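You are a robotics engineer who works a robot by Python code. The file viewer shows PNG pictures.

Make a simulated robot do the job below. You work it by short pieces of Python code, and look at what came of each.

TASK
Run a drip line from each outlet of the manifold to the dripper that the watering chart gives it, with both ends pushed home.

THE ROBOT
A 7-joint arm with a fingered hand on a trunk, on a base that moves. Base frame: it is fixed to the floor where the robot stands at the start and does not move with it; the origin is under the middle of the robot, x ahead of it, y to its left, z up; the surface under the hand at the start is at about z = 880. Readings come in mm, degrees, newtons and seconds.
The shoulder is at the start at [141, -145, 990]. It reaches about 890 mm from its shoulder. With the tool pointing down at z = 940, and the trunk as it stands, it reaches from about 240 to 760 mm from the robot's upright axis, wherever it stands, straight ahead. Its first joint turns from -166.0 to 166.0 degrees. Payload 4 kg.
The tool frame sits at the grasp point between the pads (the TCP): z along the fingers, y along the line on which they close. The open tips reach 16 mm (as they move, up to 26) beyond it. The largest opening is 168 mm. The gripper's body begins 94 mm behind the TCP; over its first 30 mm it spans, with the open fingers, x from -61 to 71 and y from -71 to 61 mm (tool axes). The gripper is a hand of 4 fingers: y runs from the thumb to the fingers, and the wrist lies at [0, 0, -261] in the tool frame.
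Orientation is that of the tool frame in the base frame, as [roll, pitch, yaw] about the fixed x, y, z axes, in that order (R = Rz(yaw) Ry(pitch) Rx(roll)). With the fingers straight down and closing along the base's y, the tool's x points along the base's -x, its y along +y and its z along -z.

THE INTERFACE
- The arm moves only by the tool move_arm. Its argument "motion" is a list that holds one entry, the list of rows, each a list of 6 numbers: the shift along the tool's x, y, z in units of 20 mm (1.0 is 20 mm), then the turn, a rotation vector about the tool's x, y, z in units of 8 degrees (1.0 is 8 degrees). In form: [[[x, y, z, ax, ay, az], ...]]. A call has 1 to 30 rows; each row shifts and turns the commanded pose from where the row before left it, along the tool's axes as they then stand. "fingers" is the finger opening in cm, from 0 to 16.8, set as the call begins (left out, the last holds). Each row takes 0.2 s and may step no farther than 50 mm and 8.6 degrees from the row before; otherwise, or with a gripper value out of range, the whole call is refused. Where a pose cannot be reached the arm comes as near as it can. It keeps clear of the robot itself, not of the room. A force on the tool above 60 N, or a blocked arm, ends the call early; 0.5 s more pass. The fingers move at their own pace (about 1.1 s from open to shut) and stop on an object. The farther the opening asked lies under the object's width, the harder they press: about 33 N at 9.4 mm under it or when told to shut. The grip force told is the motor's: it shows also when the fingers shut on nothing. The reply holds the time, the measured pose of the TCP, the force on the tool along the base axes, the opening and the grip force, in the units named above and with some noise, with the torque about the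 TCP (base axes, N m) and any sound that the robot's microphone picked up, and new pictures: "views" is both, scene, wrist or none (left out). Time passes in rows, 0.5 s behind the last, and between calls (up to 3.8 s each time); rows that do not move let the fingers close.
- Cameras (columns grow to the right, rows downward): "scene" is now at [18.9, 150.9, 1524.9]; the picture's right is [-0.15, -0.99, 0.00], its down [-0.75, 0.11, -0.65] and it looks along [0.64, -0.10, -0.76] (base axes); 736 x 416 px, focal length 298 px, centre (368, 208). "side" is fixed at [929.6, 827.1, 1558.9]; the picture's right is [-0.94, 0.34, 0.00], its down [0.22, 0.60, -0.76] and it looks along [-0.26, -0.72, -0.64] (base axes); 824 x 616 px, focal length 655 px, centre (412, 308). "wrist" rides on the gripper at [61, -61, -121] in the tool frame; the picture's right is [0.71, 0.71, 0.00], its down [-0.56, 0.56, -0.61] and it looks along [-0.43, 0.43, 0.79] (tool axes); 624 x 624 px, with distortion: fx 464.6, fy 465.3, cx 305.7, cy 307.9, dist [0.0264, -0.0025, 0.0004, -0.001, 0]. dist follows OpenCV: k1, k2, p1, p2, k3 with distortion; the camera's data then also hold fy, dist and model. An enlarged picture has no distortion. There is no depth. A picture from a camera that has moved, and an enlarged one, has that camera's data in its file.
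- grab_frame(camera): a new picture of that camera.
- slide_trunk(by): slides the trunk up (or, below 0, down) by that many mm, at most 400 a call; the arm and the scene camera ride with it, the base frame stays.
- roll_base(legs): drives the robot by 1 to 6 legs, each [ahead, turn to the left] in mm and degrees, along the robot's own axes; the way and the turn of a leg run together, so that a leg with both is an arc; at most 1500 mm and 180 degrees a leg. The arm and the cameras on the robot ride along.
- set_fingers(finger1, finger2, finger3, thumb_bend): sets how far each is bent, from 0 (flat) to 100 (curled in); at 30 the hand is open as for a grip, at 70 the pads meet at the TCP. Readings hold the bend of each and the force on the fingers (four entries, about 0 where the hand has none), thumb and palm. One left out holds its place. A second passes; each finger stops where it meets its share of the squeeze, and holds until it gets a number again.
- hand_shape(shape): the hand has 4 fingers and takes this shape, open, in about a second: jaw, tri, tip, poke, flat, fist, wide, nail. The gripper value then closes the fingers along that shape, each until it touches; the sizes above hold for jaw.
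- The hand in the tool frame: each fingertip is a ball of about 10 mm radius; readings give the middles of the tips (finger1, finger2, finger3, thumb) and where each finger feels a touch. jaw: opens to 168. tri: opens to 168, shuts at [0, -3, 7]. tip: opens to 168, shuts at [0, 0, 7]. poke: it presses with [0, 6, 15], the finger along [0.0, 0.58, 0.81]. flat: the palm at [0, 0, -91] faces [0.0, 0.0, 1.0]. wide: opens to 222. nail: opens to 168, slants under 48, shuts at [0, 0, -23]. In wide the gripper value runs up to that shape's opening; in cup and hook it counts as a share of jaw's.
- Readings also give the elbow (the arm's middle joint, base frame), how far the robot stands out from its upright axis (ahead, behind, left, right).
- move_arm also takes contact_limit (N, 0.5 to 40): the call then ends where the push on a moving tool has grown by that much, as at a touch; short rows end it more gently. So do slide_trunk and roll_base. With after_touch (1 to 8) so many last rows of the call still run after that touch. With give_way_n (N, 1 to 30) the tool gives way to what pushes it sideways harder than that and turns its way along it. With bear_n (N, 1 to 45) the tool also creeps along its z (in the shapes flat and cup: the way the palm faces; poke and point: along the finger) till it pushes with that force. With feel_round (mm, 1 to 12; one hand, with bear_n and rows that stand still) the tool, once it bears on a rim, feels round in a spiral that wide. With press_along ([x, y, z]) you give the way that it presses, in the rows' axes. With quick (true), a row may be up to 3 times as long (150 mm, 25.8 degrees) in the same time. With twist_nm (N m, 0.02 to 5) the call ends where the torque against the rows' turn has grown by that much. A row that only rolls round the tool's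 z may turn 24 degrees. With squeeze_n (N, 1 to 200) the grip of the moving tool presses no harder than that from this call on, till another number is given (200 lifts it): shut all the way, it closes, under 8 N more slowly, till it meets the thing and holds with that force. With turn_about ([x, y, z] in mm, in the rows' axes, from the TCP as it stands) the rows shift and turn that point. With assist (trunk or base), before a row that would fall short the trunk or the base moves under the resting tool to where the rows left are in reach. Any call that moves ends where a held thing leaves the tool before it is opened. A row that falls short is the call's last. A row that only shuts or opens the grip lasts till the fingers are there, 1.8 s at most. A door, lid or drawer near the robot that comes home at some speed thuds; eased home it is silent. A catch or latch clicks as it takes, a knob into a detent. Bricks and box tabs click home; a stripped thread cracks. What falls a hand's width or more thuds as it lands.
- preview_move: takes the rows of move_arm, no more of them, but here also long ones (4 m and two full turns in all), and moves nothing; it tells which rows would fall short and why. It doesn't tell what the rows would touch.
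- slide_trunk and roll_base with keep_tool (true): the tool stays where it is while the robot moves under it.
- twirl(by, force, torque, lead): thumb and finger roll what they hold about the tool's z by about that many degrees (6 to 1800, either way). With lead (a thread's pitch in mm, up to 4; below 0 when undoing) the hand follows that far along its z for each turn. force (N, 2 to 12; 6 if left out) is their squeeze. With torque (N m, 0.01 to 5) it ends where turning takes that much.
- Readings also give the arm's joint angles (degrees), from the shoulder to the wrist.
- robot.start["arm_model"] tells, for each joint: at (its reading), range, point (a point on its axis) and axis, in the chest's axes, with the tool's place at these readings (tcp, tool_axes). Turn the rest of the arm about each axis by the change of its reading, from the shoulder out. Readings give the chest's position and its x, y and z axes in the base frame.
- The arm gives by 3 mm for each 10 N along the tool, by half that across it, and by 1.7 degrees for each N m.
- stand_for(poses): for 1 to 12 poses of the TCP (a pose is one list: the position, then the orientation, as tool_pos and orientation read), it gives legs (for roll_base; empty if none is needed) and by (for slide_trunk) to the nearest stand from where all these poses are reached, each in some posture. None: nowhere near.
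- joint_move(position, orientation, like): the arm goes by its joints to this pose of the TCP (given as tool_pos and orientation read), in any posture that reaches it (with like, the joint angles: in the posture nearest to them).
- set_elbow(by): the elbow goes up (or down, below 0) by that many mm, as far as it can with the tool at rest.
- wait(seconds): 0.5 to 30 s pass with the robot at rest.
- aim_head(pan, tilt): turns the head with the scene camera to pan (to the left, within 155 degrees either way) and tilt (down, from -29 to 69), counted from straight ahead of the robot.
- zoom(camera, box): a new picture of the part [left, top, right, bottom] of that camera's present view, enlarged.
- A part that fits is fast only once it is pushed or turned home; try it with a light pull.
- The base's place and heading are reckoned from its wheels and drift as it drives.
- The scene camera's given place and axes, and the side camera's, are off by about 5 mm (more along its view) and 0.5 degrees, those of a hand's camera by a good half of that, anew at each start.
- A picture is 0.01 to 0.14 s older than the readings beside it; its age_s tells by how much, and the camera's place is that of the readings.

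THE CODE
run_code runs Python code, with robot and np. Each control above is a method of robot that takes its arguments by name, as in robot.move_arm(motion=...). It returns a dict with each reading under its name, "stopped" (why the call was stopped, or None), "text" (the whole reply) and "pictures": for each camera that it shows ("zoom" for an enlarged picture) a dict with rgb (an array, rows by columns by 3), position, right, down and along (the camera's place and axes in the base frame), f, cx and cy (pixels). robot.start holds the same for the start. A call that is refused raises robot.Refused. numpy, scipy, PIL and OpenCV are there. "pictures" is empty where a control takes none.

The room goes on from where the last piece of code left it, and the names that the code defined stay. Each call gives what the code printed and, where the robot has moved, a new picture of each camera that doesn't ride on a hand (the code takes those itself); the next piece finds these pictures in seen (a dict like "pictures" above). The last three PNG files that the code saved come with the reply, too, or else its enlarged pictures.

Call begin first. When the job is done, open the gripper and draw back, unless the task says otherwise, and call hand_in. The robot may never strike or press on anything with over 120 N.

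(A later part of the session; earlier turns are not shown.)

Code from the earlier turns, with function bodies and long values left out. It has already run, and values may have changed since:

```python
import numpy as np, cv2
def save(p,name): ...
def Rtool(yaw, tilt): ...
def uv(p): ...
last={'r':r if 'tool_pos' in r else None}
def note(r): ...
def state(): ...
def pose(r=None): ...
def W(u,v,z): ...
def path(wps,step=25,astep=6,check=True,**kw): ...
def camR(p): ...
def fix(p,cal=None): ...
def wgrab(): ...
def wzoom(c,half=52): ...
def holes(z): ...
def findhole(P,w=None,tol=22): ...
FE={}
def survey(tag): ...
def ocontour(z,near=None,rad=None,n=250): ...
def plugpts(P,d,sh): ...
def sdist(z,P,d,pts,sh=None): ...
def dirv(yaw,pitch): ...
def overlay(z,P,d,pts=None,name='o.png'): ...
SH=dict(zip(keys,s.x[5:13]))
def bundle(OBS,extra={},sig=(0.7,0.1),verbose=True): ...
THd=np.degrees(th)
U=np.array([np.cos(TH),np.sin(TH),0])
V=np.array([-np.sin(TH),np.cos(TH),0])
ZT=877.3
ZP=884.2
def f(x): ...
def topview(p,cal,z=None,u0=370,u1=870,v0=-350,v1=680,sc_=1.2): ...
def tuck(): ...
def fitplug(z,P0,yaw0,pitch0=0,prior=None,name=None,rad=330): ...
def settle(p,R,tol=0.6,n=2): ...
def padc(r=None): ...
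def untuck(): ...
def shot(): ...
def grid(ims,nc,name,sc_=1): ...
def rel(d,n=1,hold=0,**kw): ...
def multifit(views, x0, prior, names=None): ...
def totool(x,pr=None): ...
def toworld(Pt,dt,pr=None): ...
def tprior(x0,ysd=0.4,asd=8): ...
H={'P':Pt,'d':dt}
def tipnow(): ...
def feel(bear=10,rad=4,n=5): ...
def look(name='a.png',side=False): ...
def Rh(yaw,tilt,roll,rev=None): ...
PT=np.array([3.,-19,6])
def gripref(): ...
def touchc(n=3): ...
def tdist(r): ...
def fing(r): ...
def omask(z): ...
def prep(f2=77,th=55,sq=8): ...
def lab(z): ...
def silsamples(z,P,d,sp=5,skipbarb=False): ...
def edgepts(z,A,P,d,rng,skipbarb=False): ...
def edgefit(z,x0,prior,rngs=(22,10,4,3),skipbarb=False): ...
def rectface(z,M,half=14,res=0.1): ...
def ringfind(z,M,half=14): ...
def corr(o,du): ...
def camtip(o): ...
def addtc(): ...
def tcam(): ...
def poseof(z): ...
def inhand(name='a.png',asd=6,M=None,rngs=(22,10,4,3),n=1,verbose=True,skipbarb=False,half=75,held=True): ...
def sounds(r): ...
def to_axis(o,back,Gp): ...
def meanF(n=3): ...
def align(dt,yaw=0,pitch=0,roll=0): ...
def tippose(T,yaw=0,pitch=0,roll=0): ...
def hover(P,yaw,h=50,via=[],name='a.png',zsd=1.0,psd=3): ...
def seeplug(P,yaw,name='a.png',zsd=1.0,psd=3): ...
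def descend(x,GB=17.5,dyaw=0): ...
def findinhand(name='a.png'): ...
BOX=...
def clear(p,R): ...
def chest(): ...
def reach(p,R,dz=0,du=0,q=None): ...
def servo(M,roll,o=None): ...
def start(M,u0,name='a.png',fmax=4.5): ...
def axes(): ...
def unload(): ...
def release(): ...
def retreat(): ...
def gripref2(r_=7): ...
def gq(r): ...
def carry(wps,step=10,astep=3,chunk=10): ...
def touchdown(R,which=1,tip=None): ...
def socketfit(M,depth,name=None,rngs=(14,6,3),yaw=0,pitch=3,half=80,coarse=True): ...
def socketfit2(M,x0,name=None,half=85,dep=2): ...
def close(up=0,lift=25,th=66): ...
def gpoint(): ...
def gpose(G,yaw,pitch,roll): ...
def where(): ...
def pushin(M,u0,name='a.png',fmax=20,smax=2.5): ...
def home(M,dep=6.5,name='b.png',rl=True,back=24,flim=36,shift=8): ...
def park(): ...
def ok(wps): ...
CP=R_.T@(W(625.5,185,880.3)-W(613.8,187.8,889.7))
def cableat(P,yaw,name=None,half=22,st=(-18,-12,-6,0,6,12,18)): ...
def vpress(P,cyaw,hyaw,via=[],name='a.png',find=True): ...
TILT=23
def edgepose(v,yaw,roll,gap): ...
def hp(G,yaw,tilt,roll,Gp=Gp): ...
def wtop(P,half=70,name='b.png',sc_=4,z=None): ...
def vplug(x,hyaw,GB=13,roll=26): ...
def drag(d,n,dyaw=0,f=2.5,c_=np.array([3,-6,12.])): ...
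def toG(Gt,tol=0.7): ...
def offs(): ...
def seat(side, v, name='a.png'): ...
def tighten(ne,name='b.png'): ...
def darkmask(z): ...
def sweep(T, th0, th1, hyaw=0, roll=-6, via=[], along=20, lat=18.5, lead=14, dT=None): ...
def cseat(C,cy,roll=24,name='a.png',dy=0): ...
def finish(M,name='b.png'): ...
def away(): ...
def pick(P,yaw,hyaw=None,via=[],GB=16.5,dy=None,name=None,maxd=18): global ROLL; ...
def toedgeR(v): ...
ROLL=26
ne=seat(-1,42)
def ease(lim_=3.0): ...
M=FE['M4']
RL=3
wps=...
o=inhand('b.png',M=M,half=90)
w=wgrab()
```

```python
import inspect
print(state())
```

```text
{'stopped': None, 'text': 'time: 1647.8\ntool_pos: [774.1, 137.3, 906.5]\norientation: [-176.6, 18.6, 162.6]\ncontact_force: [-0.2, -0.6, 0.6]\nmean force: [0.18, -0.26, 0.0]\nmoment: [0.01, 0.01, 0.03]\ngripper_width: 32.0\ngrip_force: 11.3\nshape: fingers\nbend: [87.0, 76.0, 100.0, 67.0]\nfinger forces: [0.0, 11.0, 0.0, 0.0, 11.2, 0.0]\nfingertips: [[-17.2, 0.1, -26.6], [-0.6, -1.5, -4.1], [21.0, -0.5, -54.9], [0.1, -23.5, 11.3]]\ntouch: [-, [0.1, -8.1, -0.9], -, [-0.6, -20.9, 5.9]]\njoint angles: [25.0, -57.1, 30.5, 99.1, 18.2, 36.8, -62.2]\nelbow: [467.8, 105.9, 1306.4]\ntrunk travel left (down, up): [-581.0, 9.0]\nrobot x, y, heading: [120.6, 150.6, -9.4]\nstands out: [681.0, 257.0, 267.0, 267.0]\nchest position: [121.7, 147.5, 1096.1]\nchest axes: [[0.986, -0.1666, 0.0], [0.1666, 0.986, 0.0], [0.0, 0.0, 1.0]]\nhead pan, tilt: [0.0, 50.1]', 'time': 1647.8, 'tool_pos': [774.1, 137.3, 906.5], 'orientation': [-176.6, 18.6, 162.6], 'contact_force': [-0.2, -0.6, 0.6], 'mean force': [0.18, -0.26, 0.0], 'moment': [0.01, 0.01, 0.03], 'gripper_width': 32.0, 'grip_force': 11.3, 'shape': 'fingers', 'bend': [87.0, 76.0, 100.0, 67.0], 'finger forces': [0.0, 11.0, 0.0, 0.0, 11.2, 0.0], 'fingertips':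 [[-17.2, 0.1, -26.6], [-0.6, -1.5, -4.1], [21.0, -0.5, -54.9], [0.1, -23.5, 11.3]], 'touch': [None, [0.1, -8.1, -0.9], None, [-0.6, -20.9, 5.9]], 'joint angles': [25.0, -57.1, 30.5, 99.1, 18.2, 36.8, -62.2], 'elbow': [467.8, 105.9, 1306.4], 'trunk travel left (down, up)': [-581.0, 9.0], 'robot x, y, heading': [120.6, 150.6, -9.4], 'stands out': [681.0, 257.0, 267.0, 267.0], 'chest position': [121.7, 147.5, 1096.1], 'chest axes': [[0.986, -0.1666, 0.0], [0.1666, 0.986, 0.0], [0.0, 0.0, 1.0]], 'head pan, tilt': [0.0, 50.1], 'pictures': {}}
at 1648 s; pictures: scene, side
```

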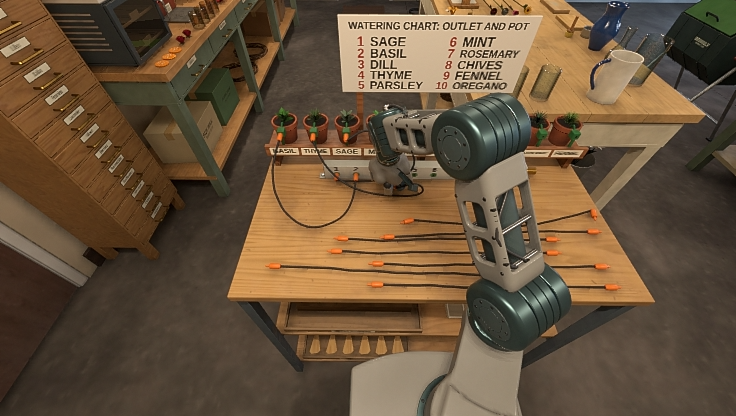

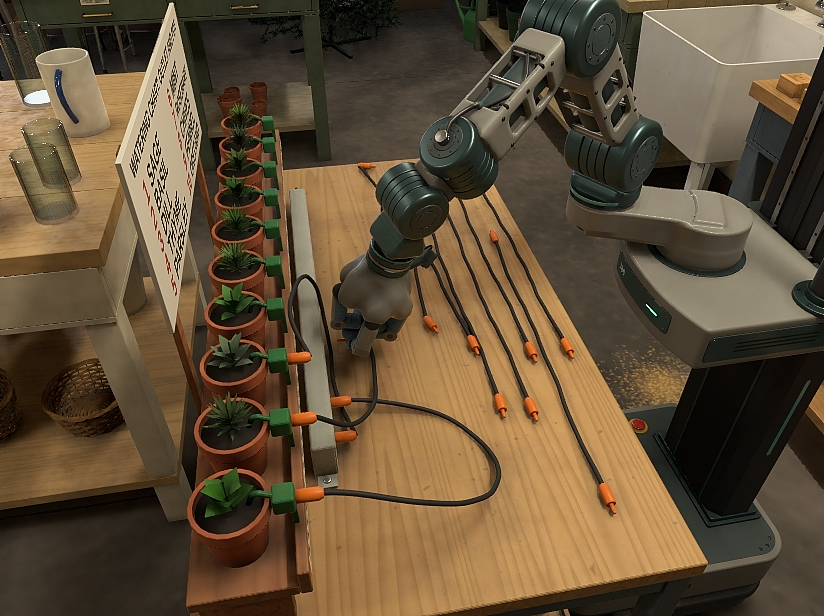

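```python
print(uv(M),RL)
o,u0=servo(M,RL,o); o,dep,snap=pushin(M,u0); print(dep,snap)
```

```text
[784.  251.4 902.3] 3
  tip-hole [-7.8  0.6 -0.9] 0.88 101 [-0.3 -0.9]
  tip-hole [-4.7  0.6 -0.2] 0.77 99 [-0.4 -0.8]
b 76.0 67.0 tips [-1.5, -4.1] [-23.5, 11.3] ff 11.0 11.2 touch [[-0.1, -8.5, -1.3], [0.3, -20.0, 7.0]] 14.2 F [-1.  -0.3  0.4]
  depth [ 3.1  1.4 -0.9] [-0.1 -1.1]
  depth [ 3.4  0.2 -0.8] slip [-0.5  0.1 -0.2] [ 0.6 -3.3] F [-2.7  0.4 -0.1] ff [0.1, 11.1] [-5.5  4. ] [] 83
  depth [ 4.5  0.8 -1.3] slip [-0.5 -0.   0.1] [ 0.1 -1.9] F [-4.2 -0.1  0.2] ff [0.0, 11.1] [-5.7  3.2] [] 79
  depth [ 5.8  0.  -1.1] slip [-0.7 -0.1  0.2] [ 0.  -2.1] F [-4.1  0.1 -0.4] ff [0.0, 11.0] [-4.6  2.9] [] 82
  depth [ 5.9  0.3 -0.9] slip [-0.8 -0.1 -0. ] [-0.1 -3. ] F [-6.  -0.4 -0.8] ff [0.1, 10.7] [-5.4  3.5] [] 83
  depth [ 6.2  0.6 -1.1] slip [-1.  -0.1 -0.2] [-0.1 -3.3] F [-8.9 -0.6 -1. ] ff [0.0, 10.7] [-6.7  3.2] [] 83
  depth [ 7.2  0.7 -0.8] slip [-1.1  0.1 -0.3] [-0.4 -2.8] F [-11.6  -0.7  -1.1] ff [3.4, 10.3] [-5.5  2.4] [] 82
7.246313562261636 False
at 1663 s; pictures: scene, side, a.png
```

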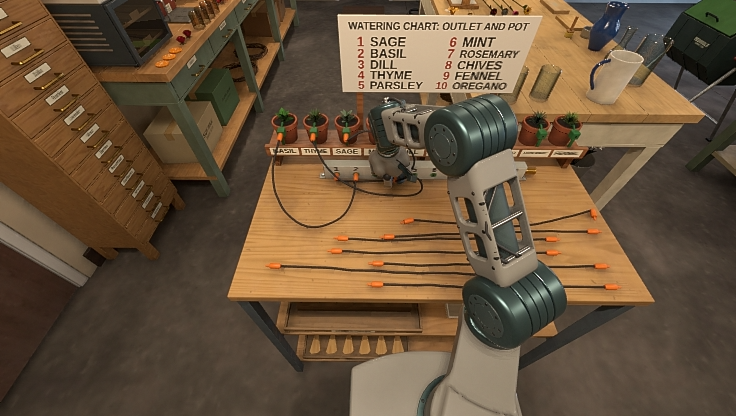

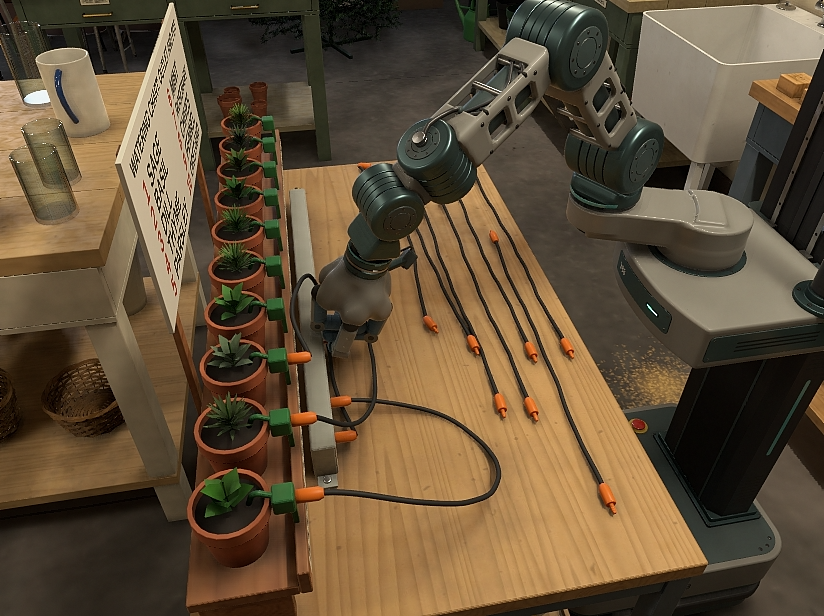

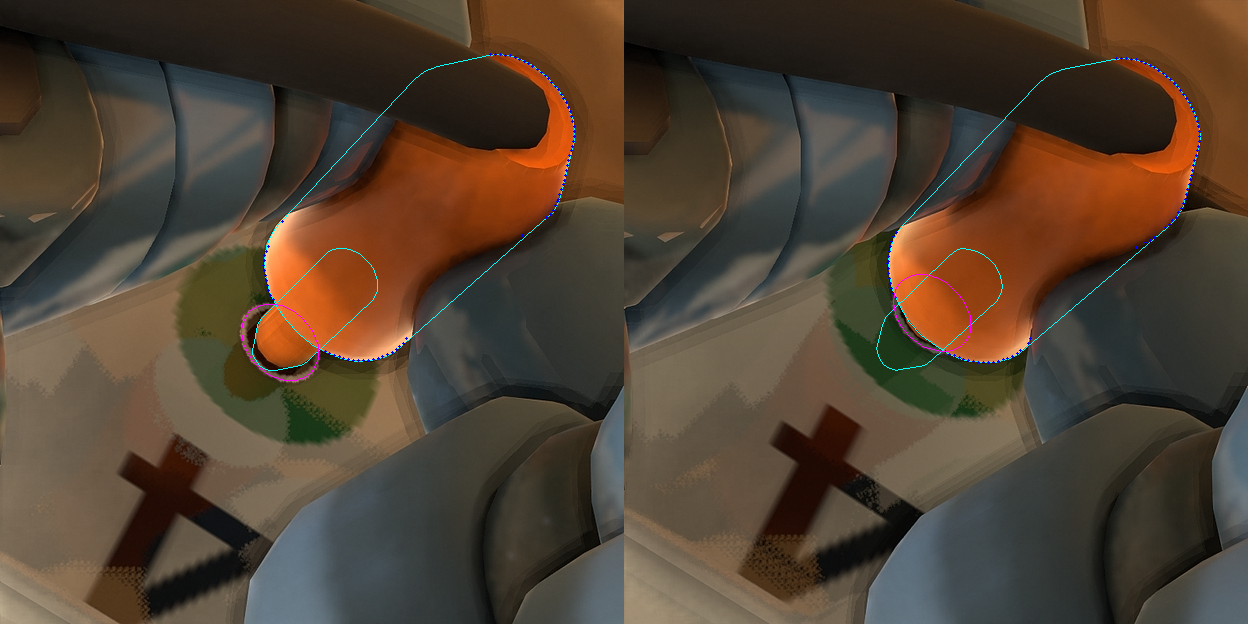

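```python
snap=home(M,dep,shift=10)
```

```text
socket: face-M [-5.7 -1.   0.5] yaw,pitch [ 2.7 -2.4] n 109 109
  to taper [-1.  -4.7 -1. ]
b 76.0 68.0 tips [-1.4, -3.0] [-21.9, 11.4] ff 9.7 10.7 touch [[-3.3, -5.5, 2.7], [-2.2, -15.8, 8.7]] 12.0 F [-3.  -0.7 -0.3]
   [ 1.9  2.  -0.8] F [-8.2 -0.5  0.4] [0.0, 12.7] 13.5 []
   [3.1 1.3 0.5] F [-12.4  -0.7   0.6] [0.0, 14.1] 13.3 []
   [ 5.   0.3 -0.1] F [-9.3 -0.   1.1] [0.1, 13.7] 13.1 ['heard: snap']
   [5.8 0.2 1.5] F [-13.3   0.2  -0.1] [0.1, 14.9] 12.9 []
   [5.9 0.3 1.3] F [-16.1   0.5   0.8] [0.0, 15.9] 13.0 []
socket: face-M [-0.1 -0.1 -0.3] yaw,pitch [ 1.2 -0.3] n 86 81
SNAP
at 1687 s; pictures: scene, side, b.png
```

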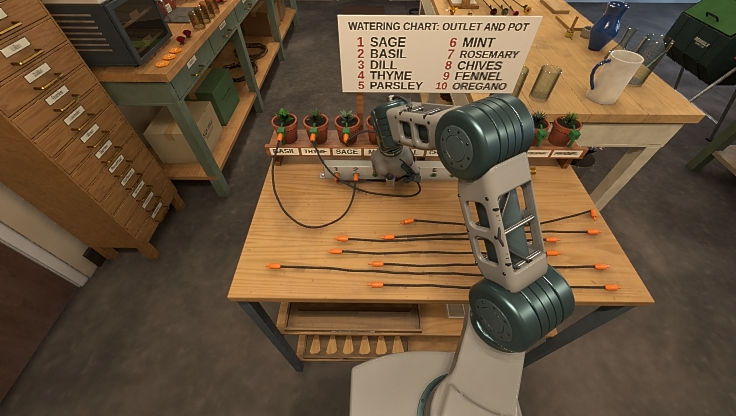

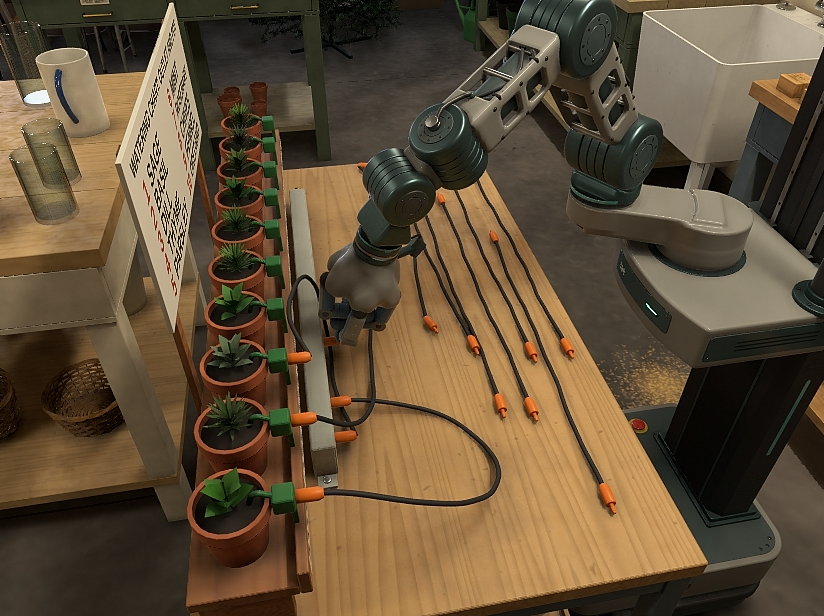

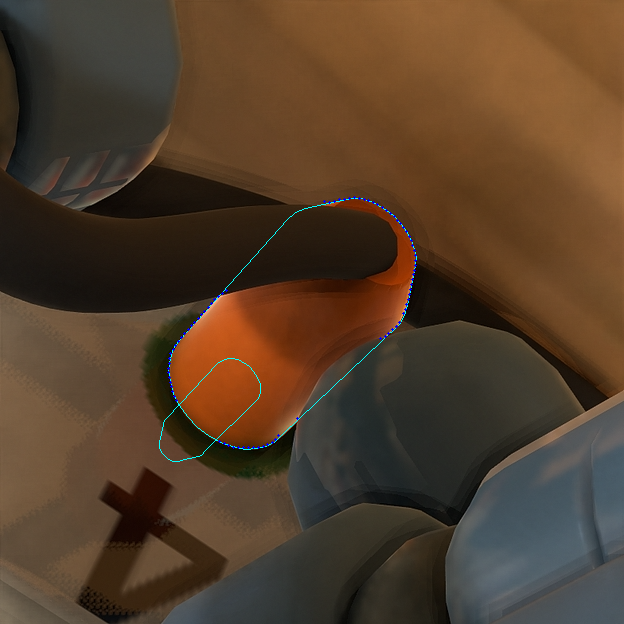

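```python
away();park();z=look('a.png')
zs=robot.zoom(camera='side',box=[250,200,480,460])['pictures']['zoom'];save(zs['rgb'],'b.png')
```

```text
at 1699 s; pictures: scene, side, a.png, b.png
```

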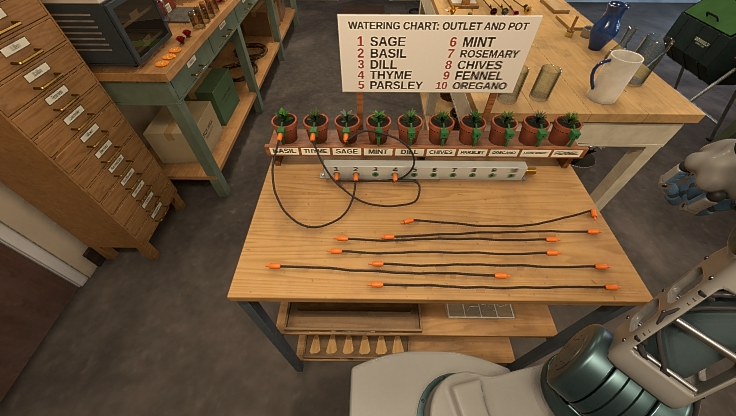

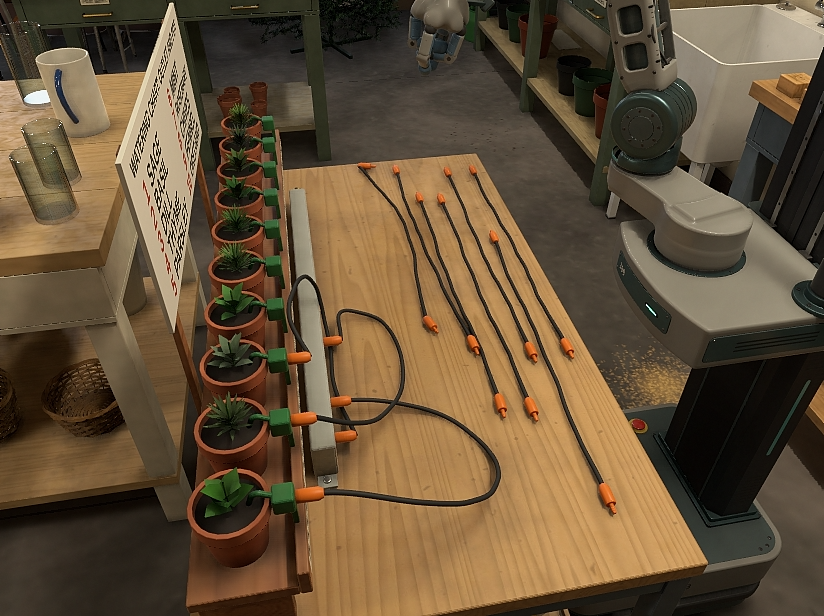

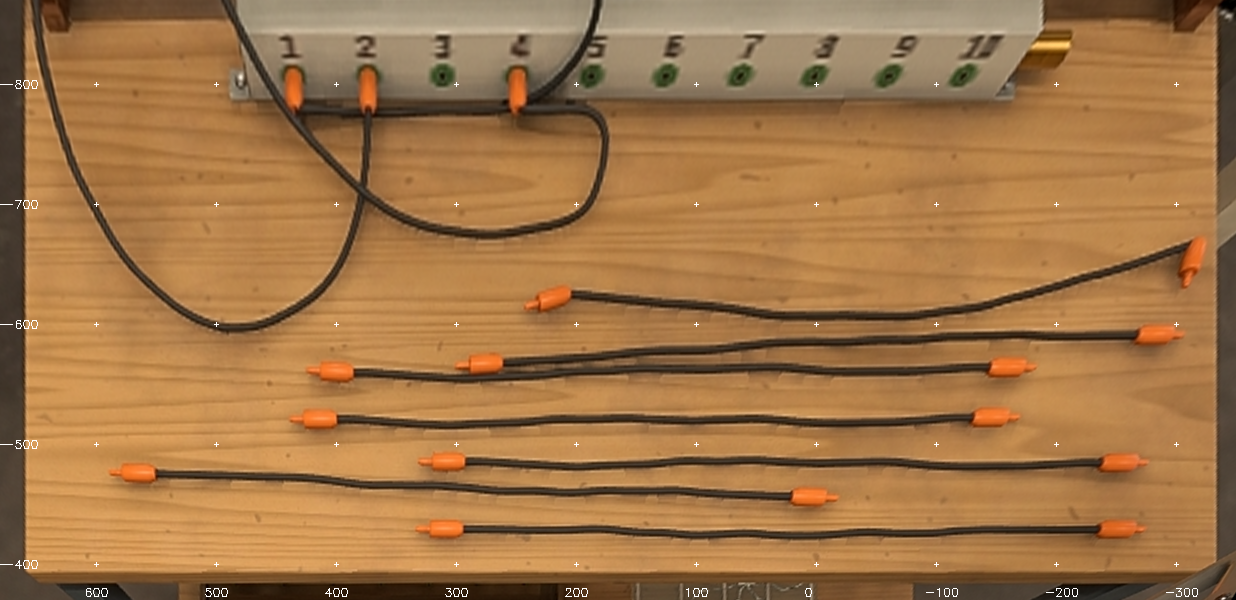

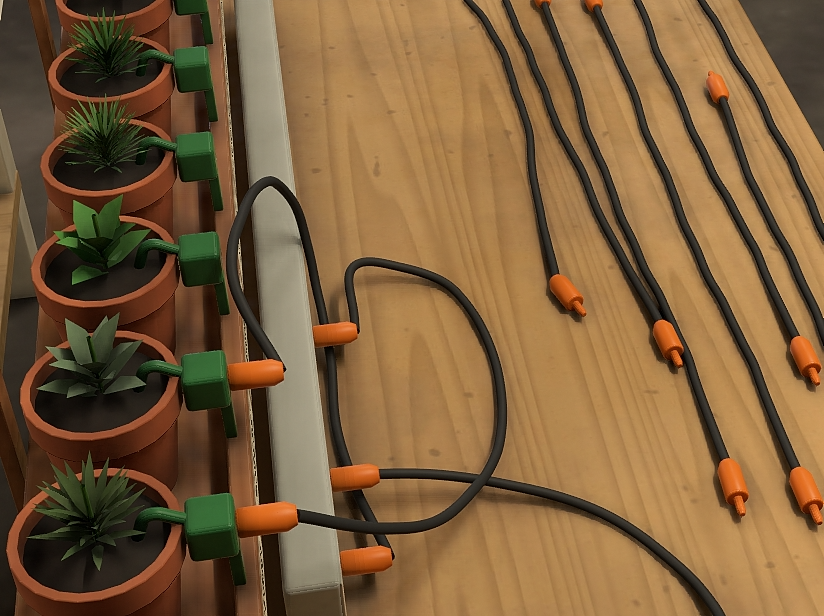

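```python
via=[(W(600,-100,1100),Rtool(THd,15))]
P=W(629,-180,ZT+3)
for hy in (-76,-70,-60,70,80):
    R=Rh(hy,23,30);p=P-R@CP
    print(hy,ok(via+[(p+[0,0,50],R),(p,R),(p+W(0,70,0),R)]))
print(CP,ROLL,TILT)
```

```text
-76 OK
-70 OK
-60 OK
70 OK
80 OK
[ 5.9 -6.4 12.6] 26 23
at 1699 s; pictures: scene, side
```

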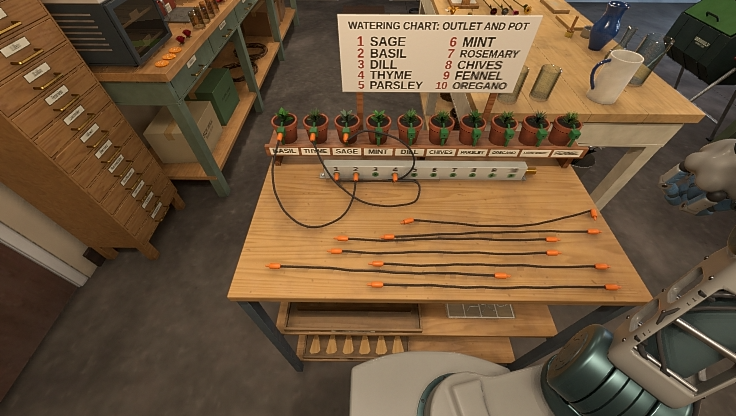

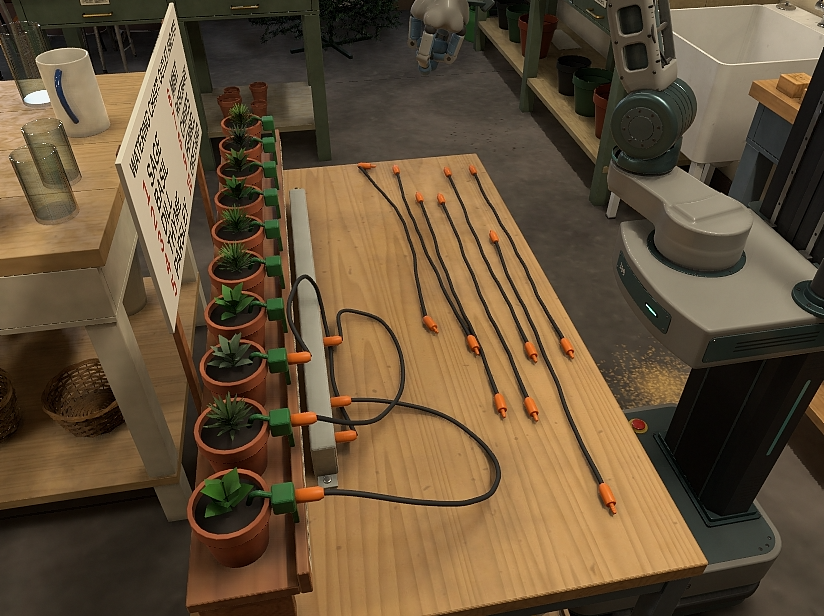

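```python
prep(77,56,8);P=vpress(W(631,-190,ZT+3),-72,-72,via=via,name='b.png');drag(W(-4,75,0),12);rel([0,0,35],3)
wtop(W(655,-240,ZT),half=80,name='a.png')
```

```text
cable [ 628.3 -190.9  880.3] -76.0 7 [ 0.1 -0.  -0.1  0.1 -0.  -0.1  0.1]
STOP stopped in row 8: the force on the tool changed by as much as was asked; the commanded pos
vpress [0.4 2.1 3.6]
b 76.0 69.0 tips [-1.8, -2.3] [-14.1, 7.7] ff 0.1 0.0 touch [None, None] None F [-0.7  0.5  1.7]
None
b 76.0 69.0 tips [-1.8, -2.3] [-14.1, 7.7] ff 0.0 0.0 touch [None, None] None F [ 0.1 -1.2  2.3]
[ 637.4 -111.1  893.2] [24.3, -21.5, 50.0, 81.1, 62.7, 56.3, -66.0]
at 1716 s; pictures: scene, side, b.png, a.png
```

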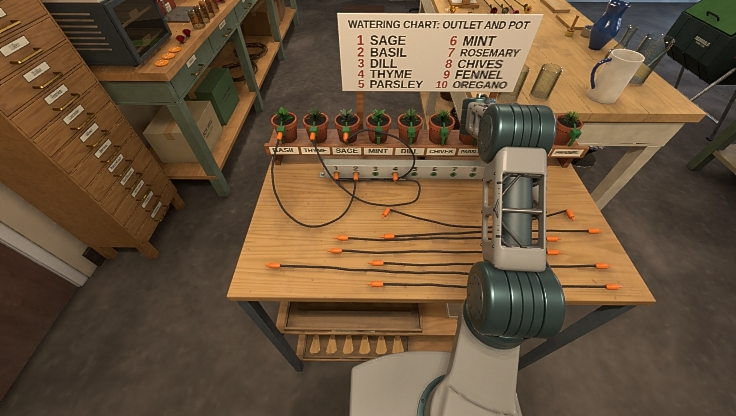

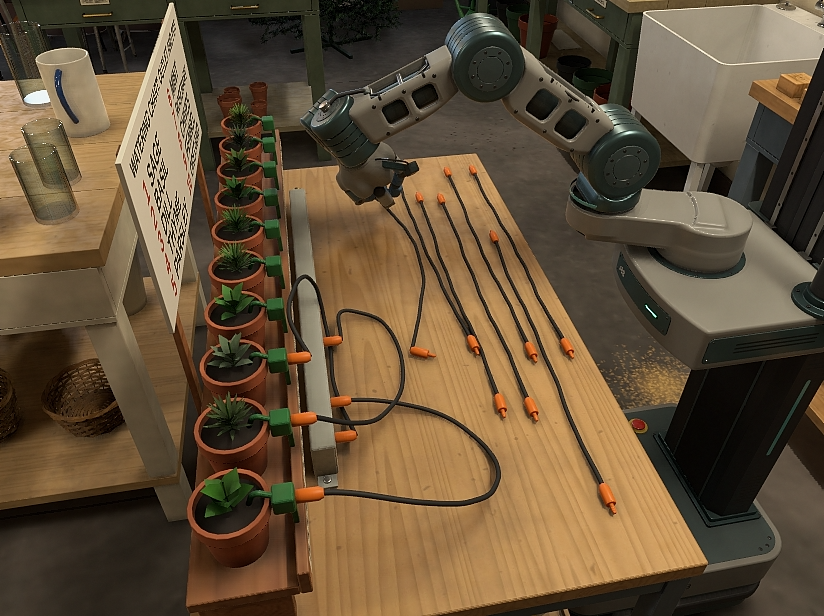

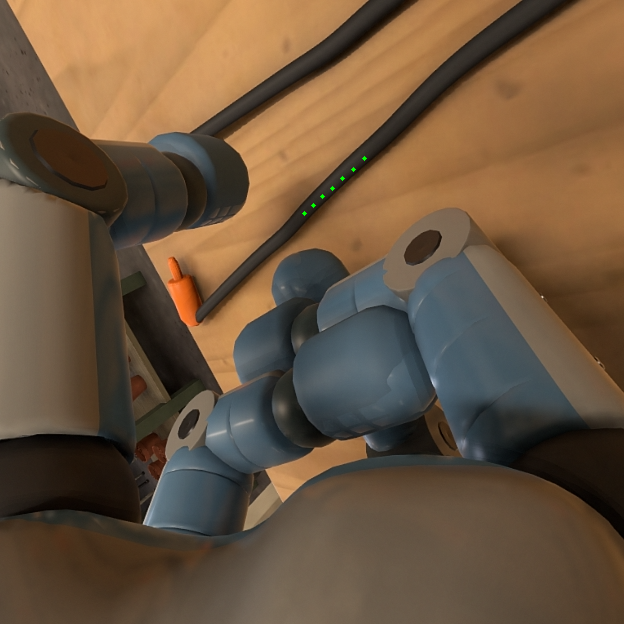

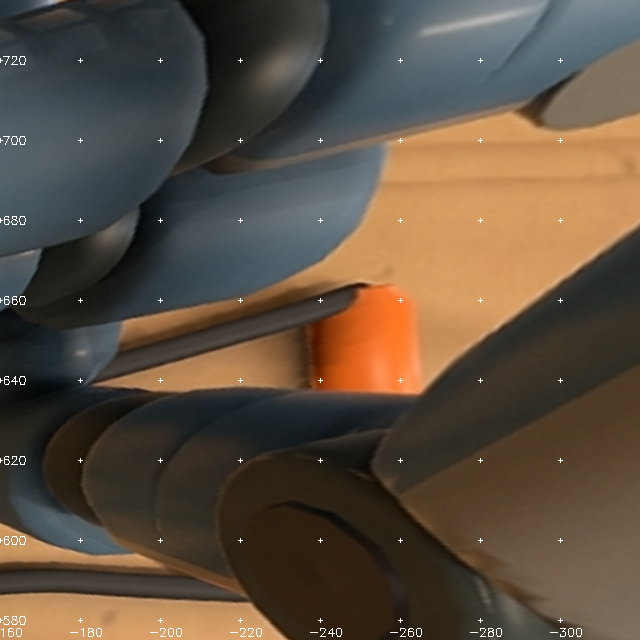

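```python
note(robot.set_fingers(thumb_bend=50))
R=Rh(0,20,-6)
path([(W(630,-150,960),Rh(-35,20,10)),(W(650,-200,945),R)]);state()
x=seeplug(W(648,-245,ZP),180,'b.png');T=x[:3]-SH['L']*dirv(*x[3:]);print(uv(T))
wtop(W(650,-240,ZT),half=70,name='a.png')
```

```text
plug [ 633.7 -239.7  885.1] [185.   -0.4] q 1.0 213 213 j [62.4, -21.4, 28.7, 93.5, -24.7, 43.9, -112.5]
[ 660.5 -237.3  885.3]
at 1722 s; pictures: scene, side, b.png, a.png
```

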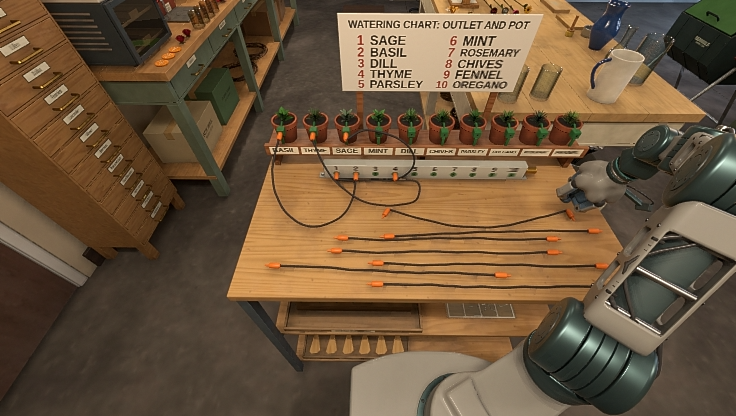

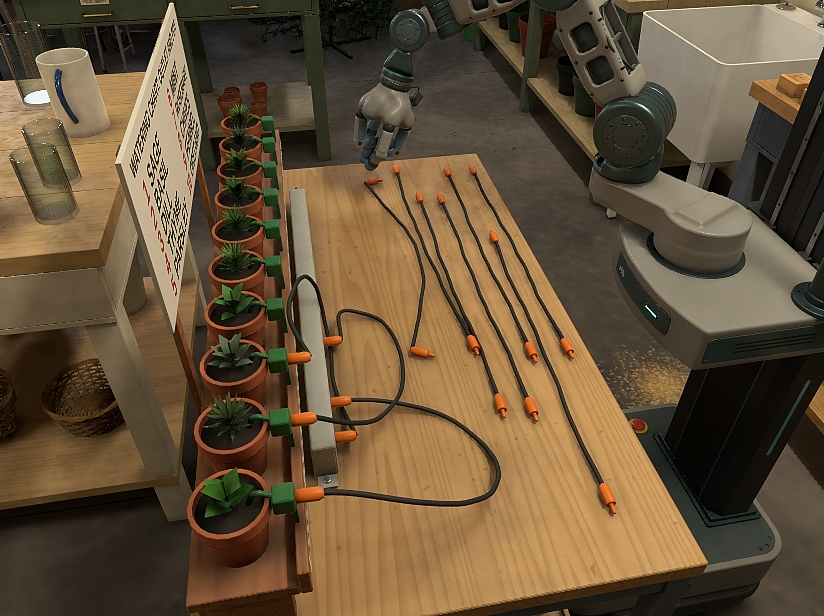

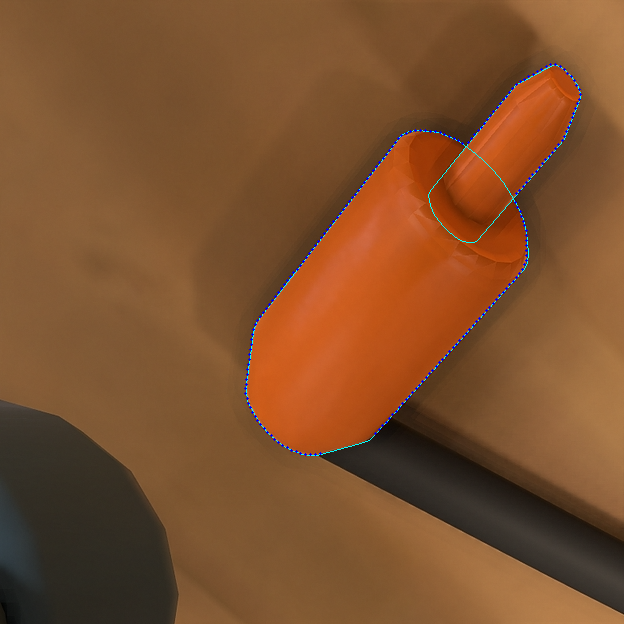

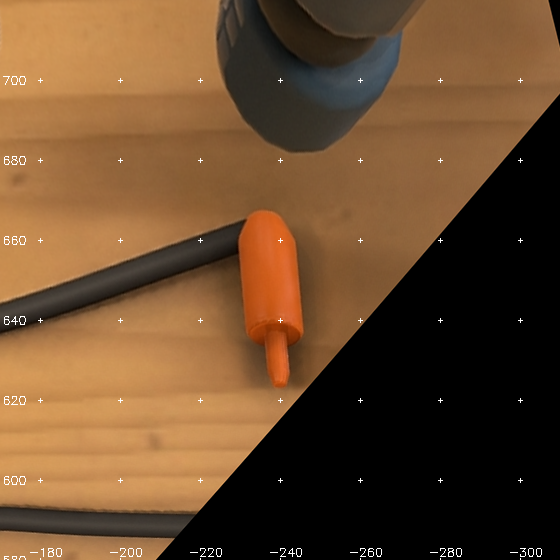

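```python
sweep(T,185,292,hyaw=0,along=24,lead=4,lat=19)
state();wtop(W(660,-245,ZT),half=70,name='a.png')
```

```text
STOP stopped in row 7: the force on the tool changed by as much as was asked; the commanded pos
sweep dz 2.4 [0.0, 0.0, 0.1, 0.0, 0.0, 0.0]
at 1733 s; pictures: scene, side, a.png
```

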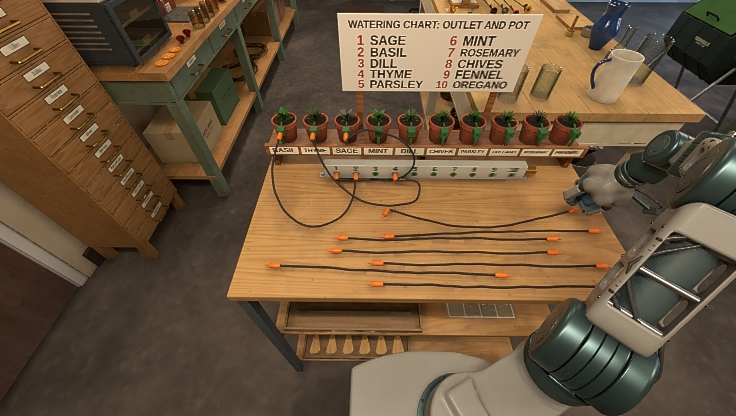

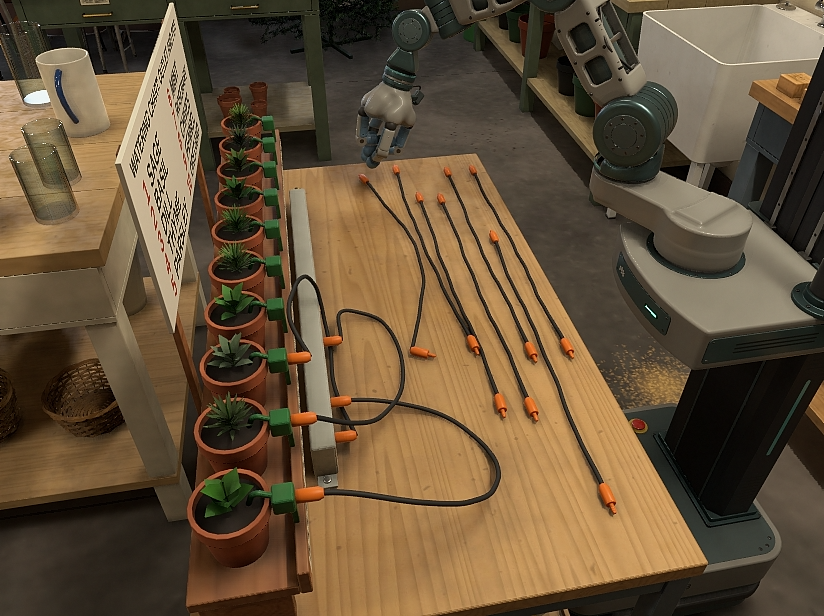

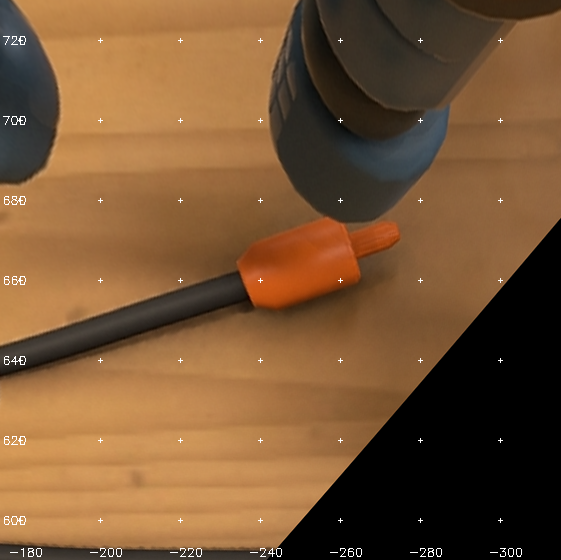

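```python
prep(78,56,8);o=pick(W(662,-248,ZP),-71,-66,via=[(W(645,-225,960),Rh(-30,22,12))],name='a.png')
```

```text
plug [ 662.5 -263.4  884.3] [-70.7   0. ] q 0.95 149 149 j [23.2, -6.5, 60.6, 48.6, 72.3, 54.4, -102.1]
dy 5 (25.1, (0, 43, -112), 'manifold') OK
STOP stopped in row 13: the force on the tool changed by as much as was asked; the commanded po
err [2.4 1.  5. ] [0.0, 1.9, 0.1, 0.0, 0.1, 0.0]
b 77.0 56.0 tips [-4.0, -5.1] [-39.0, 7.1] ff 1.9 0.1 touch [[4.5, 2.8, -4.0], None] None F [-0.3  0.1  1.4]
b 77.0 63.0 tips [-4.9, -4.1] [-27.6, 9.3] ff 2.8 8.4 touch [[0.9, -7.9, -0.7], [3.9, -27.2, 16.3]] 25.9 F [-3.2 -0.9  5.5]
b 76.0 64.0 tips [-1.8, -3.6] [-26.8, 9.0] ff 5.6 5.7 touch [[0.5, -7.0, 2.3], [0.2, -19.2, 7.4]] 13.2 F [ 0.2  0.  -0.3]
gq [-5.2  5.9]
inhand tip [-25.3  -8.1  20. ] yaw,pitch [-69.1   2. ] GB 17.9 G-c [1.8 1.1 4.6] n 94 92
  f2 [ 671.4 -240.4  913.4] th [ 645.8 -251.8  913. ] G [ 659.5 -249.5  905.3] [  0.  -11.   10.7]
offs 8.6
at 1751 s; pictures: scene, side, a.png
```

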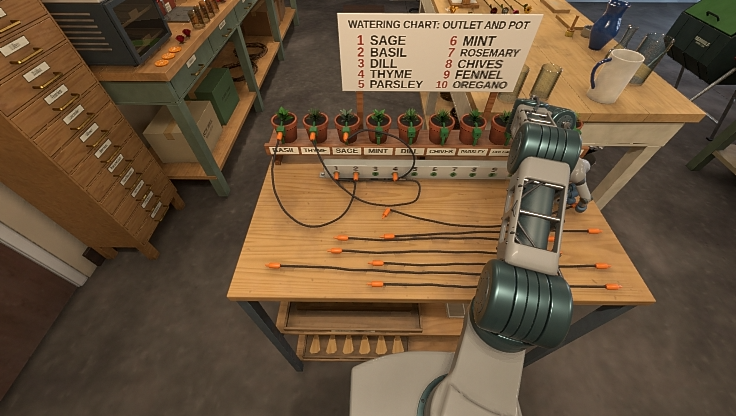

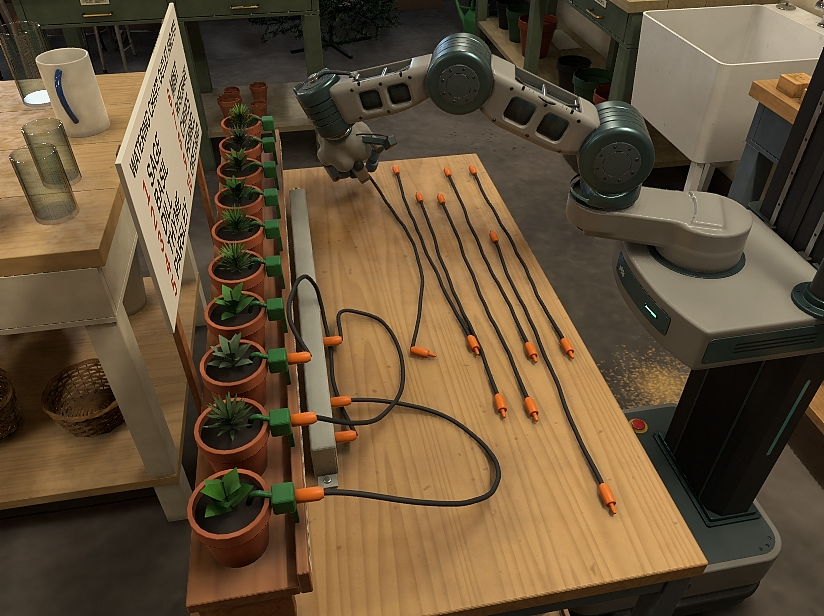

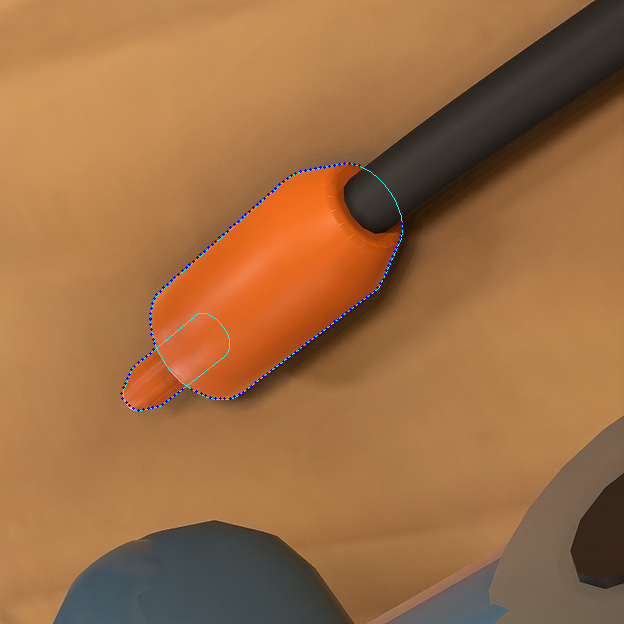

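```python
v=-138;toedgeR(v);ne=seat(-1,v)
```

```text
[63.5, 35.0, 11.2]
  c [ 744.4 -171.7  962.7] ff 5.2 5.4 13.1 [-3.6  7.7] F [ 0.5  1.1 -0.1]
  c [ 775.9 -166.5  948.5] ff 5.1 4.9 13.0 [-4.1  7.1] F [-0.2 -0.4 -0.4]
inhand tip [-25.6  -6.3  18.2] yaw,pitch [-91.3   6.5] GB 16.7 G-c [1.3 0.8 4.9] n 93 92
STOP stopped in row 8: the force on the tool changed by as much as was asked; the commanded pos
b 76.0 65.0 tips [-1.8, -3.6] [-22.9, 8.2] ff 3.6 3.9 touch [[3.2, -4.2, 7.1], [1.5, -16.1, 9.0]] 12.2 F [-0.2 -0.  -1.3]
  f2 [ 779.  -132.6  959. ] th [ 765.8 -135.1  938.8] G [ 778.7 -137.2  942.2] [ 0.  -9.9 11.8]
inhand tip [-25.   -5.7  19. ] yaw,pitch [-87.8   6.8] GB 16.8 G-c [1.8 0.7 6. ] n 89 89
    [  0.  -10.7  12.1] 10.8 89 [-87.8   6.8] ff 4.3 4.5 [-4.9  0.5  3.2]
    [  0.  -11.9  11. ] 9.5 89 [-90.   5.] ff 3.2 5.1 [-4.6 -0.7  0.2]
    [  0.  -12.4  10.3] 8.6 89 [-90.1   5.5] ff 3.2 5.5 [-5.5 -0.1  1.1]
    [  0.  -13.6   9.4] 7.2 95 [-90.5   7. ] ff 1.9 6.1 [-6.4  0.7 -0.6]
    [  0.  -13.2  13.8] 11.5 68 [-94.   9.] ff 0.6 3.2 [-3.2  0.3 -0.2]
STOP stopped in row 3: the held thing left the tool; the commanded pose is now the measured one
    [  0.  -16.    6.4] 3.0 115 [-90.3  12.1] ff 2.4 1.9 [-1.9  0.3  1.1]
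at 1774 s; pictures: scene, side, a.png
```

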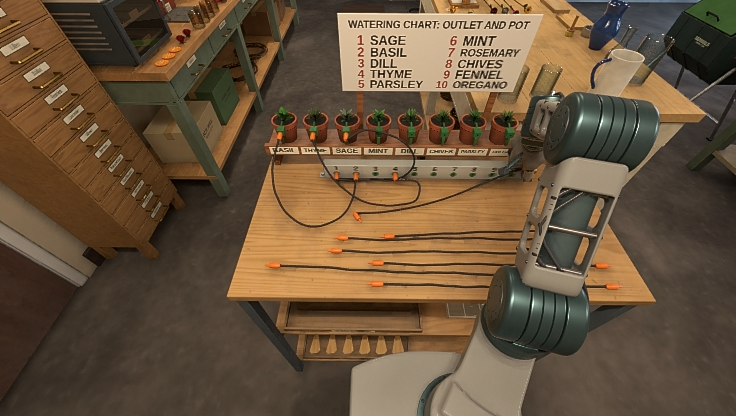

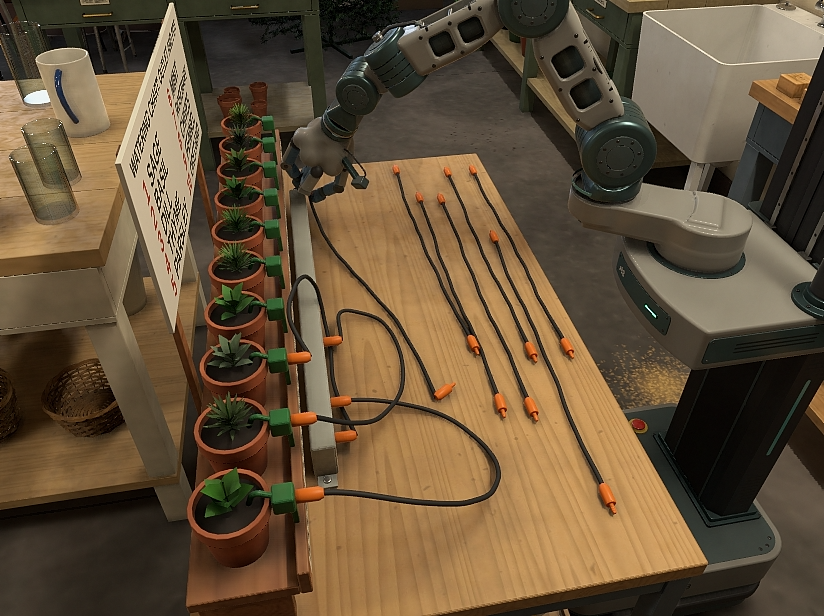

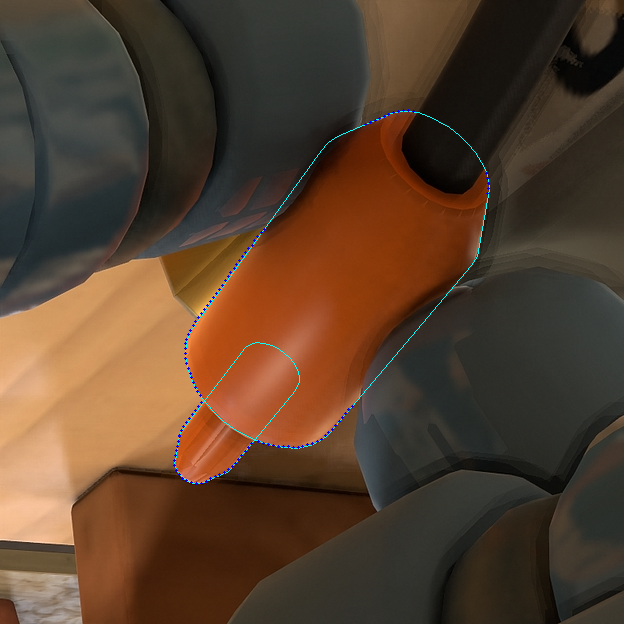

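```python
r=state();fing(r);o=inhand(None,held=False);where();print(offs())
ease();o=tighten(ne)
```

```text
b 76.0 63.0 tips [-2.9, -3.3] [-29.8, 10.3] ff 1.5 1.7 touch [[1.1, -8.1, 3.7], [0.9, -22.9, 4.0]] 14.8 F [-1.4 -0.2  0.6]
inhand tip [-26.9 -10.2  10.9] yaw,pitch [-89.9  12.1] GB 17.8 G-c [-0.1 -1.   0.9] n 111 110
  f2 [ 787.  -135.1  949.1] th [ 769.5 -138.6  924.8] G [ 780.  -137.1  934.7] [  0.  -15.9   6.3]
2.7
eased [-1.6  0.3  0.6]
b 78.0 63.0 tips [-5.5, -5.2] [-31.0, 9.8] ff 4.6 3.2 touch [[0.6, -10.0, 1.0], [1.8, -24.4, 5.5]] 15.1 F [-0.6 -0.   1. ]
b 77.0 65.0 tips [-5.4, -5.3] [-29.2, 11.4] ff 2.6 3.4 touch [[-0.1, -8.7, 0.2], [1.3, -23.3, 7.7]] 16.5 F [-1.1 -0.4 -0.4]
b 77.0 66.0 tips [-3.9, -5.6] [-26.1, 11.5] ff 5.7 7.1 touch [[-0.9, -7.8, -2.2], [0.9, -20.8, 6.4]] 15.7 F [-2.7 -0.5  0.5]
b 77.0 67.0 tips [-3.0, -5.3] [-24.2, 10.8] ff 9.7 11.6 touch [[-1.4, -9.2, -1.0], [1.2, -19.9, 6.2]] 13.2 F [-4.4  0.2 -0.7]
b 75.0 67.0 tips [0.3, -1.4] [-23.9, 11.4] ff 9.6 9.6 touch [[0.0, -5.7, 2.2], [0.1, -18.0, 6.9]] 13.2 F [-0.6  0.6  0.1]
b 75.0 67.0 tips [0.3, -1.4] [-23.4, 10.8] ff 9.4 9.3 touch [[-0.3, -6.8, 1.8], [-0.4, -17.6, 8.0]] 12.5 F [-0.5 -0.5  0.2]
inhand tip [-27.1  -6.8  13.1] yaw,pitch [-91.8   9.7] GB 16.7 G-c [0.7 0.8 3.2] n 107 107
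  f2 [ 779.6 -136.7  958.6] th [ 764.7 -138.1  936.5] G [ 773.9 -138.6  945.1] [  0.  -11.1   7.9]
gq [-7.1  3.2] offs 3.0
at 1785 s; pictures: scene, side, b.png
```

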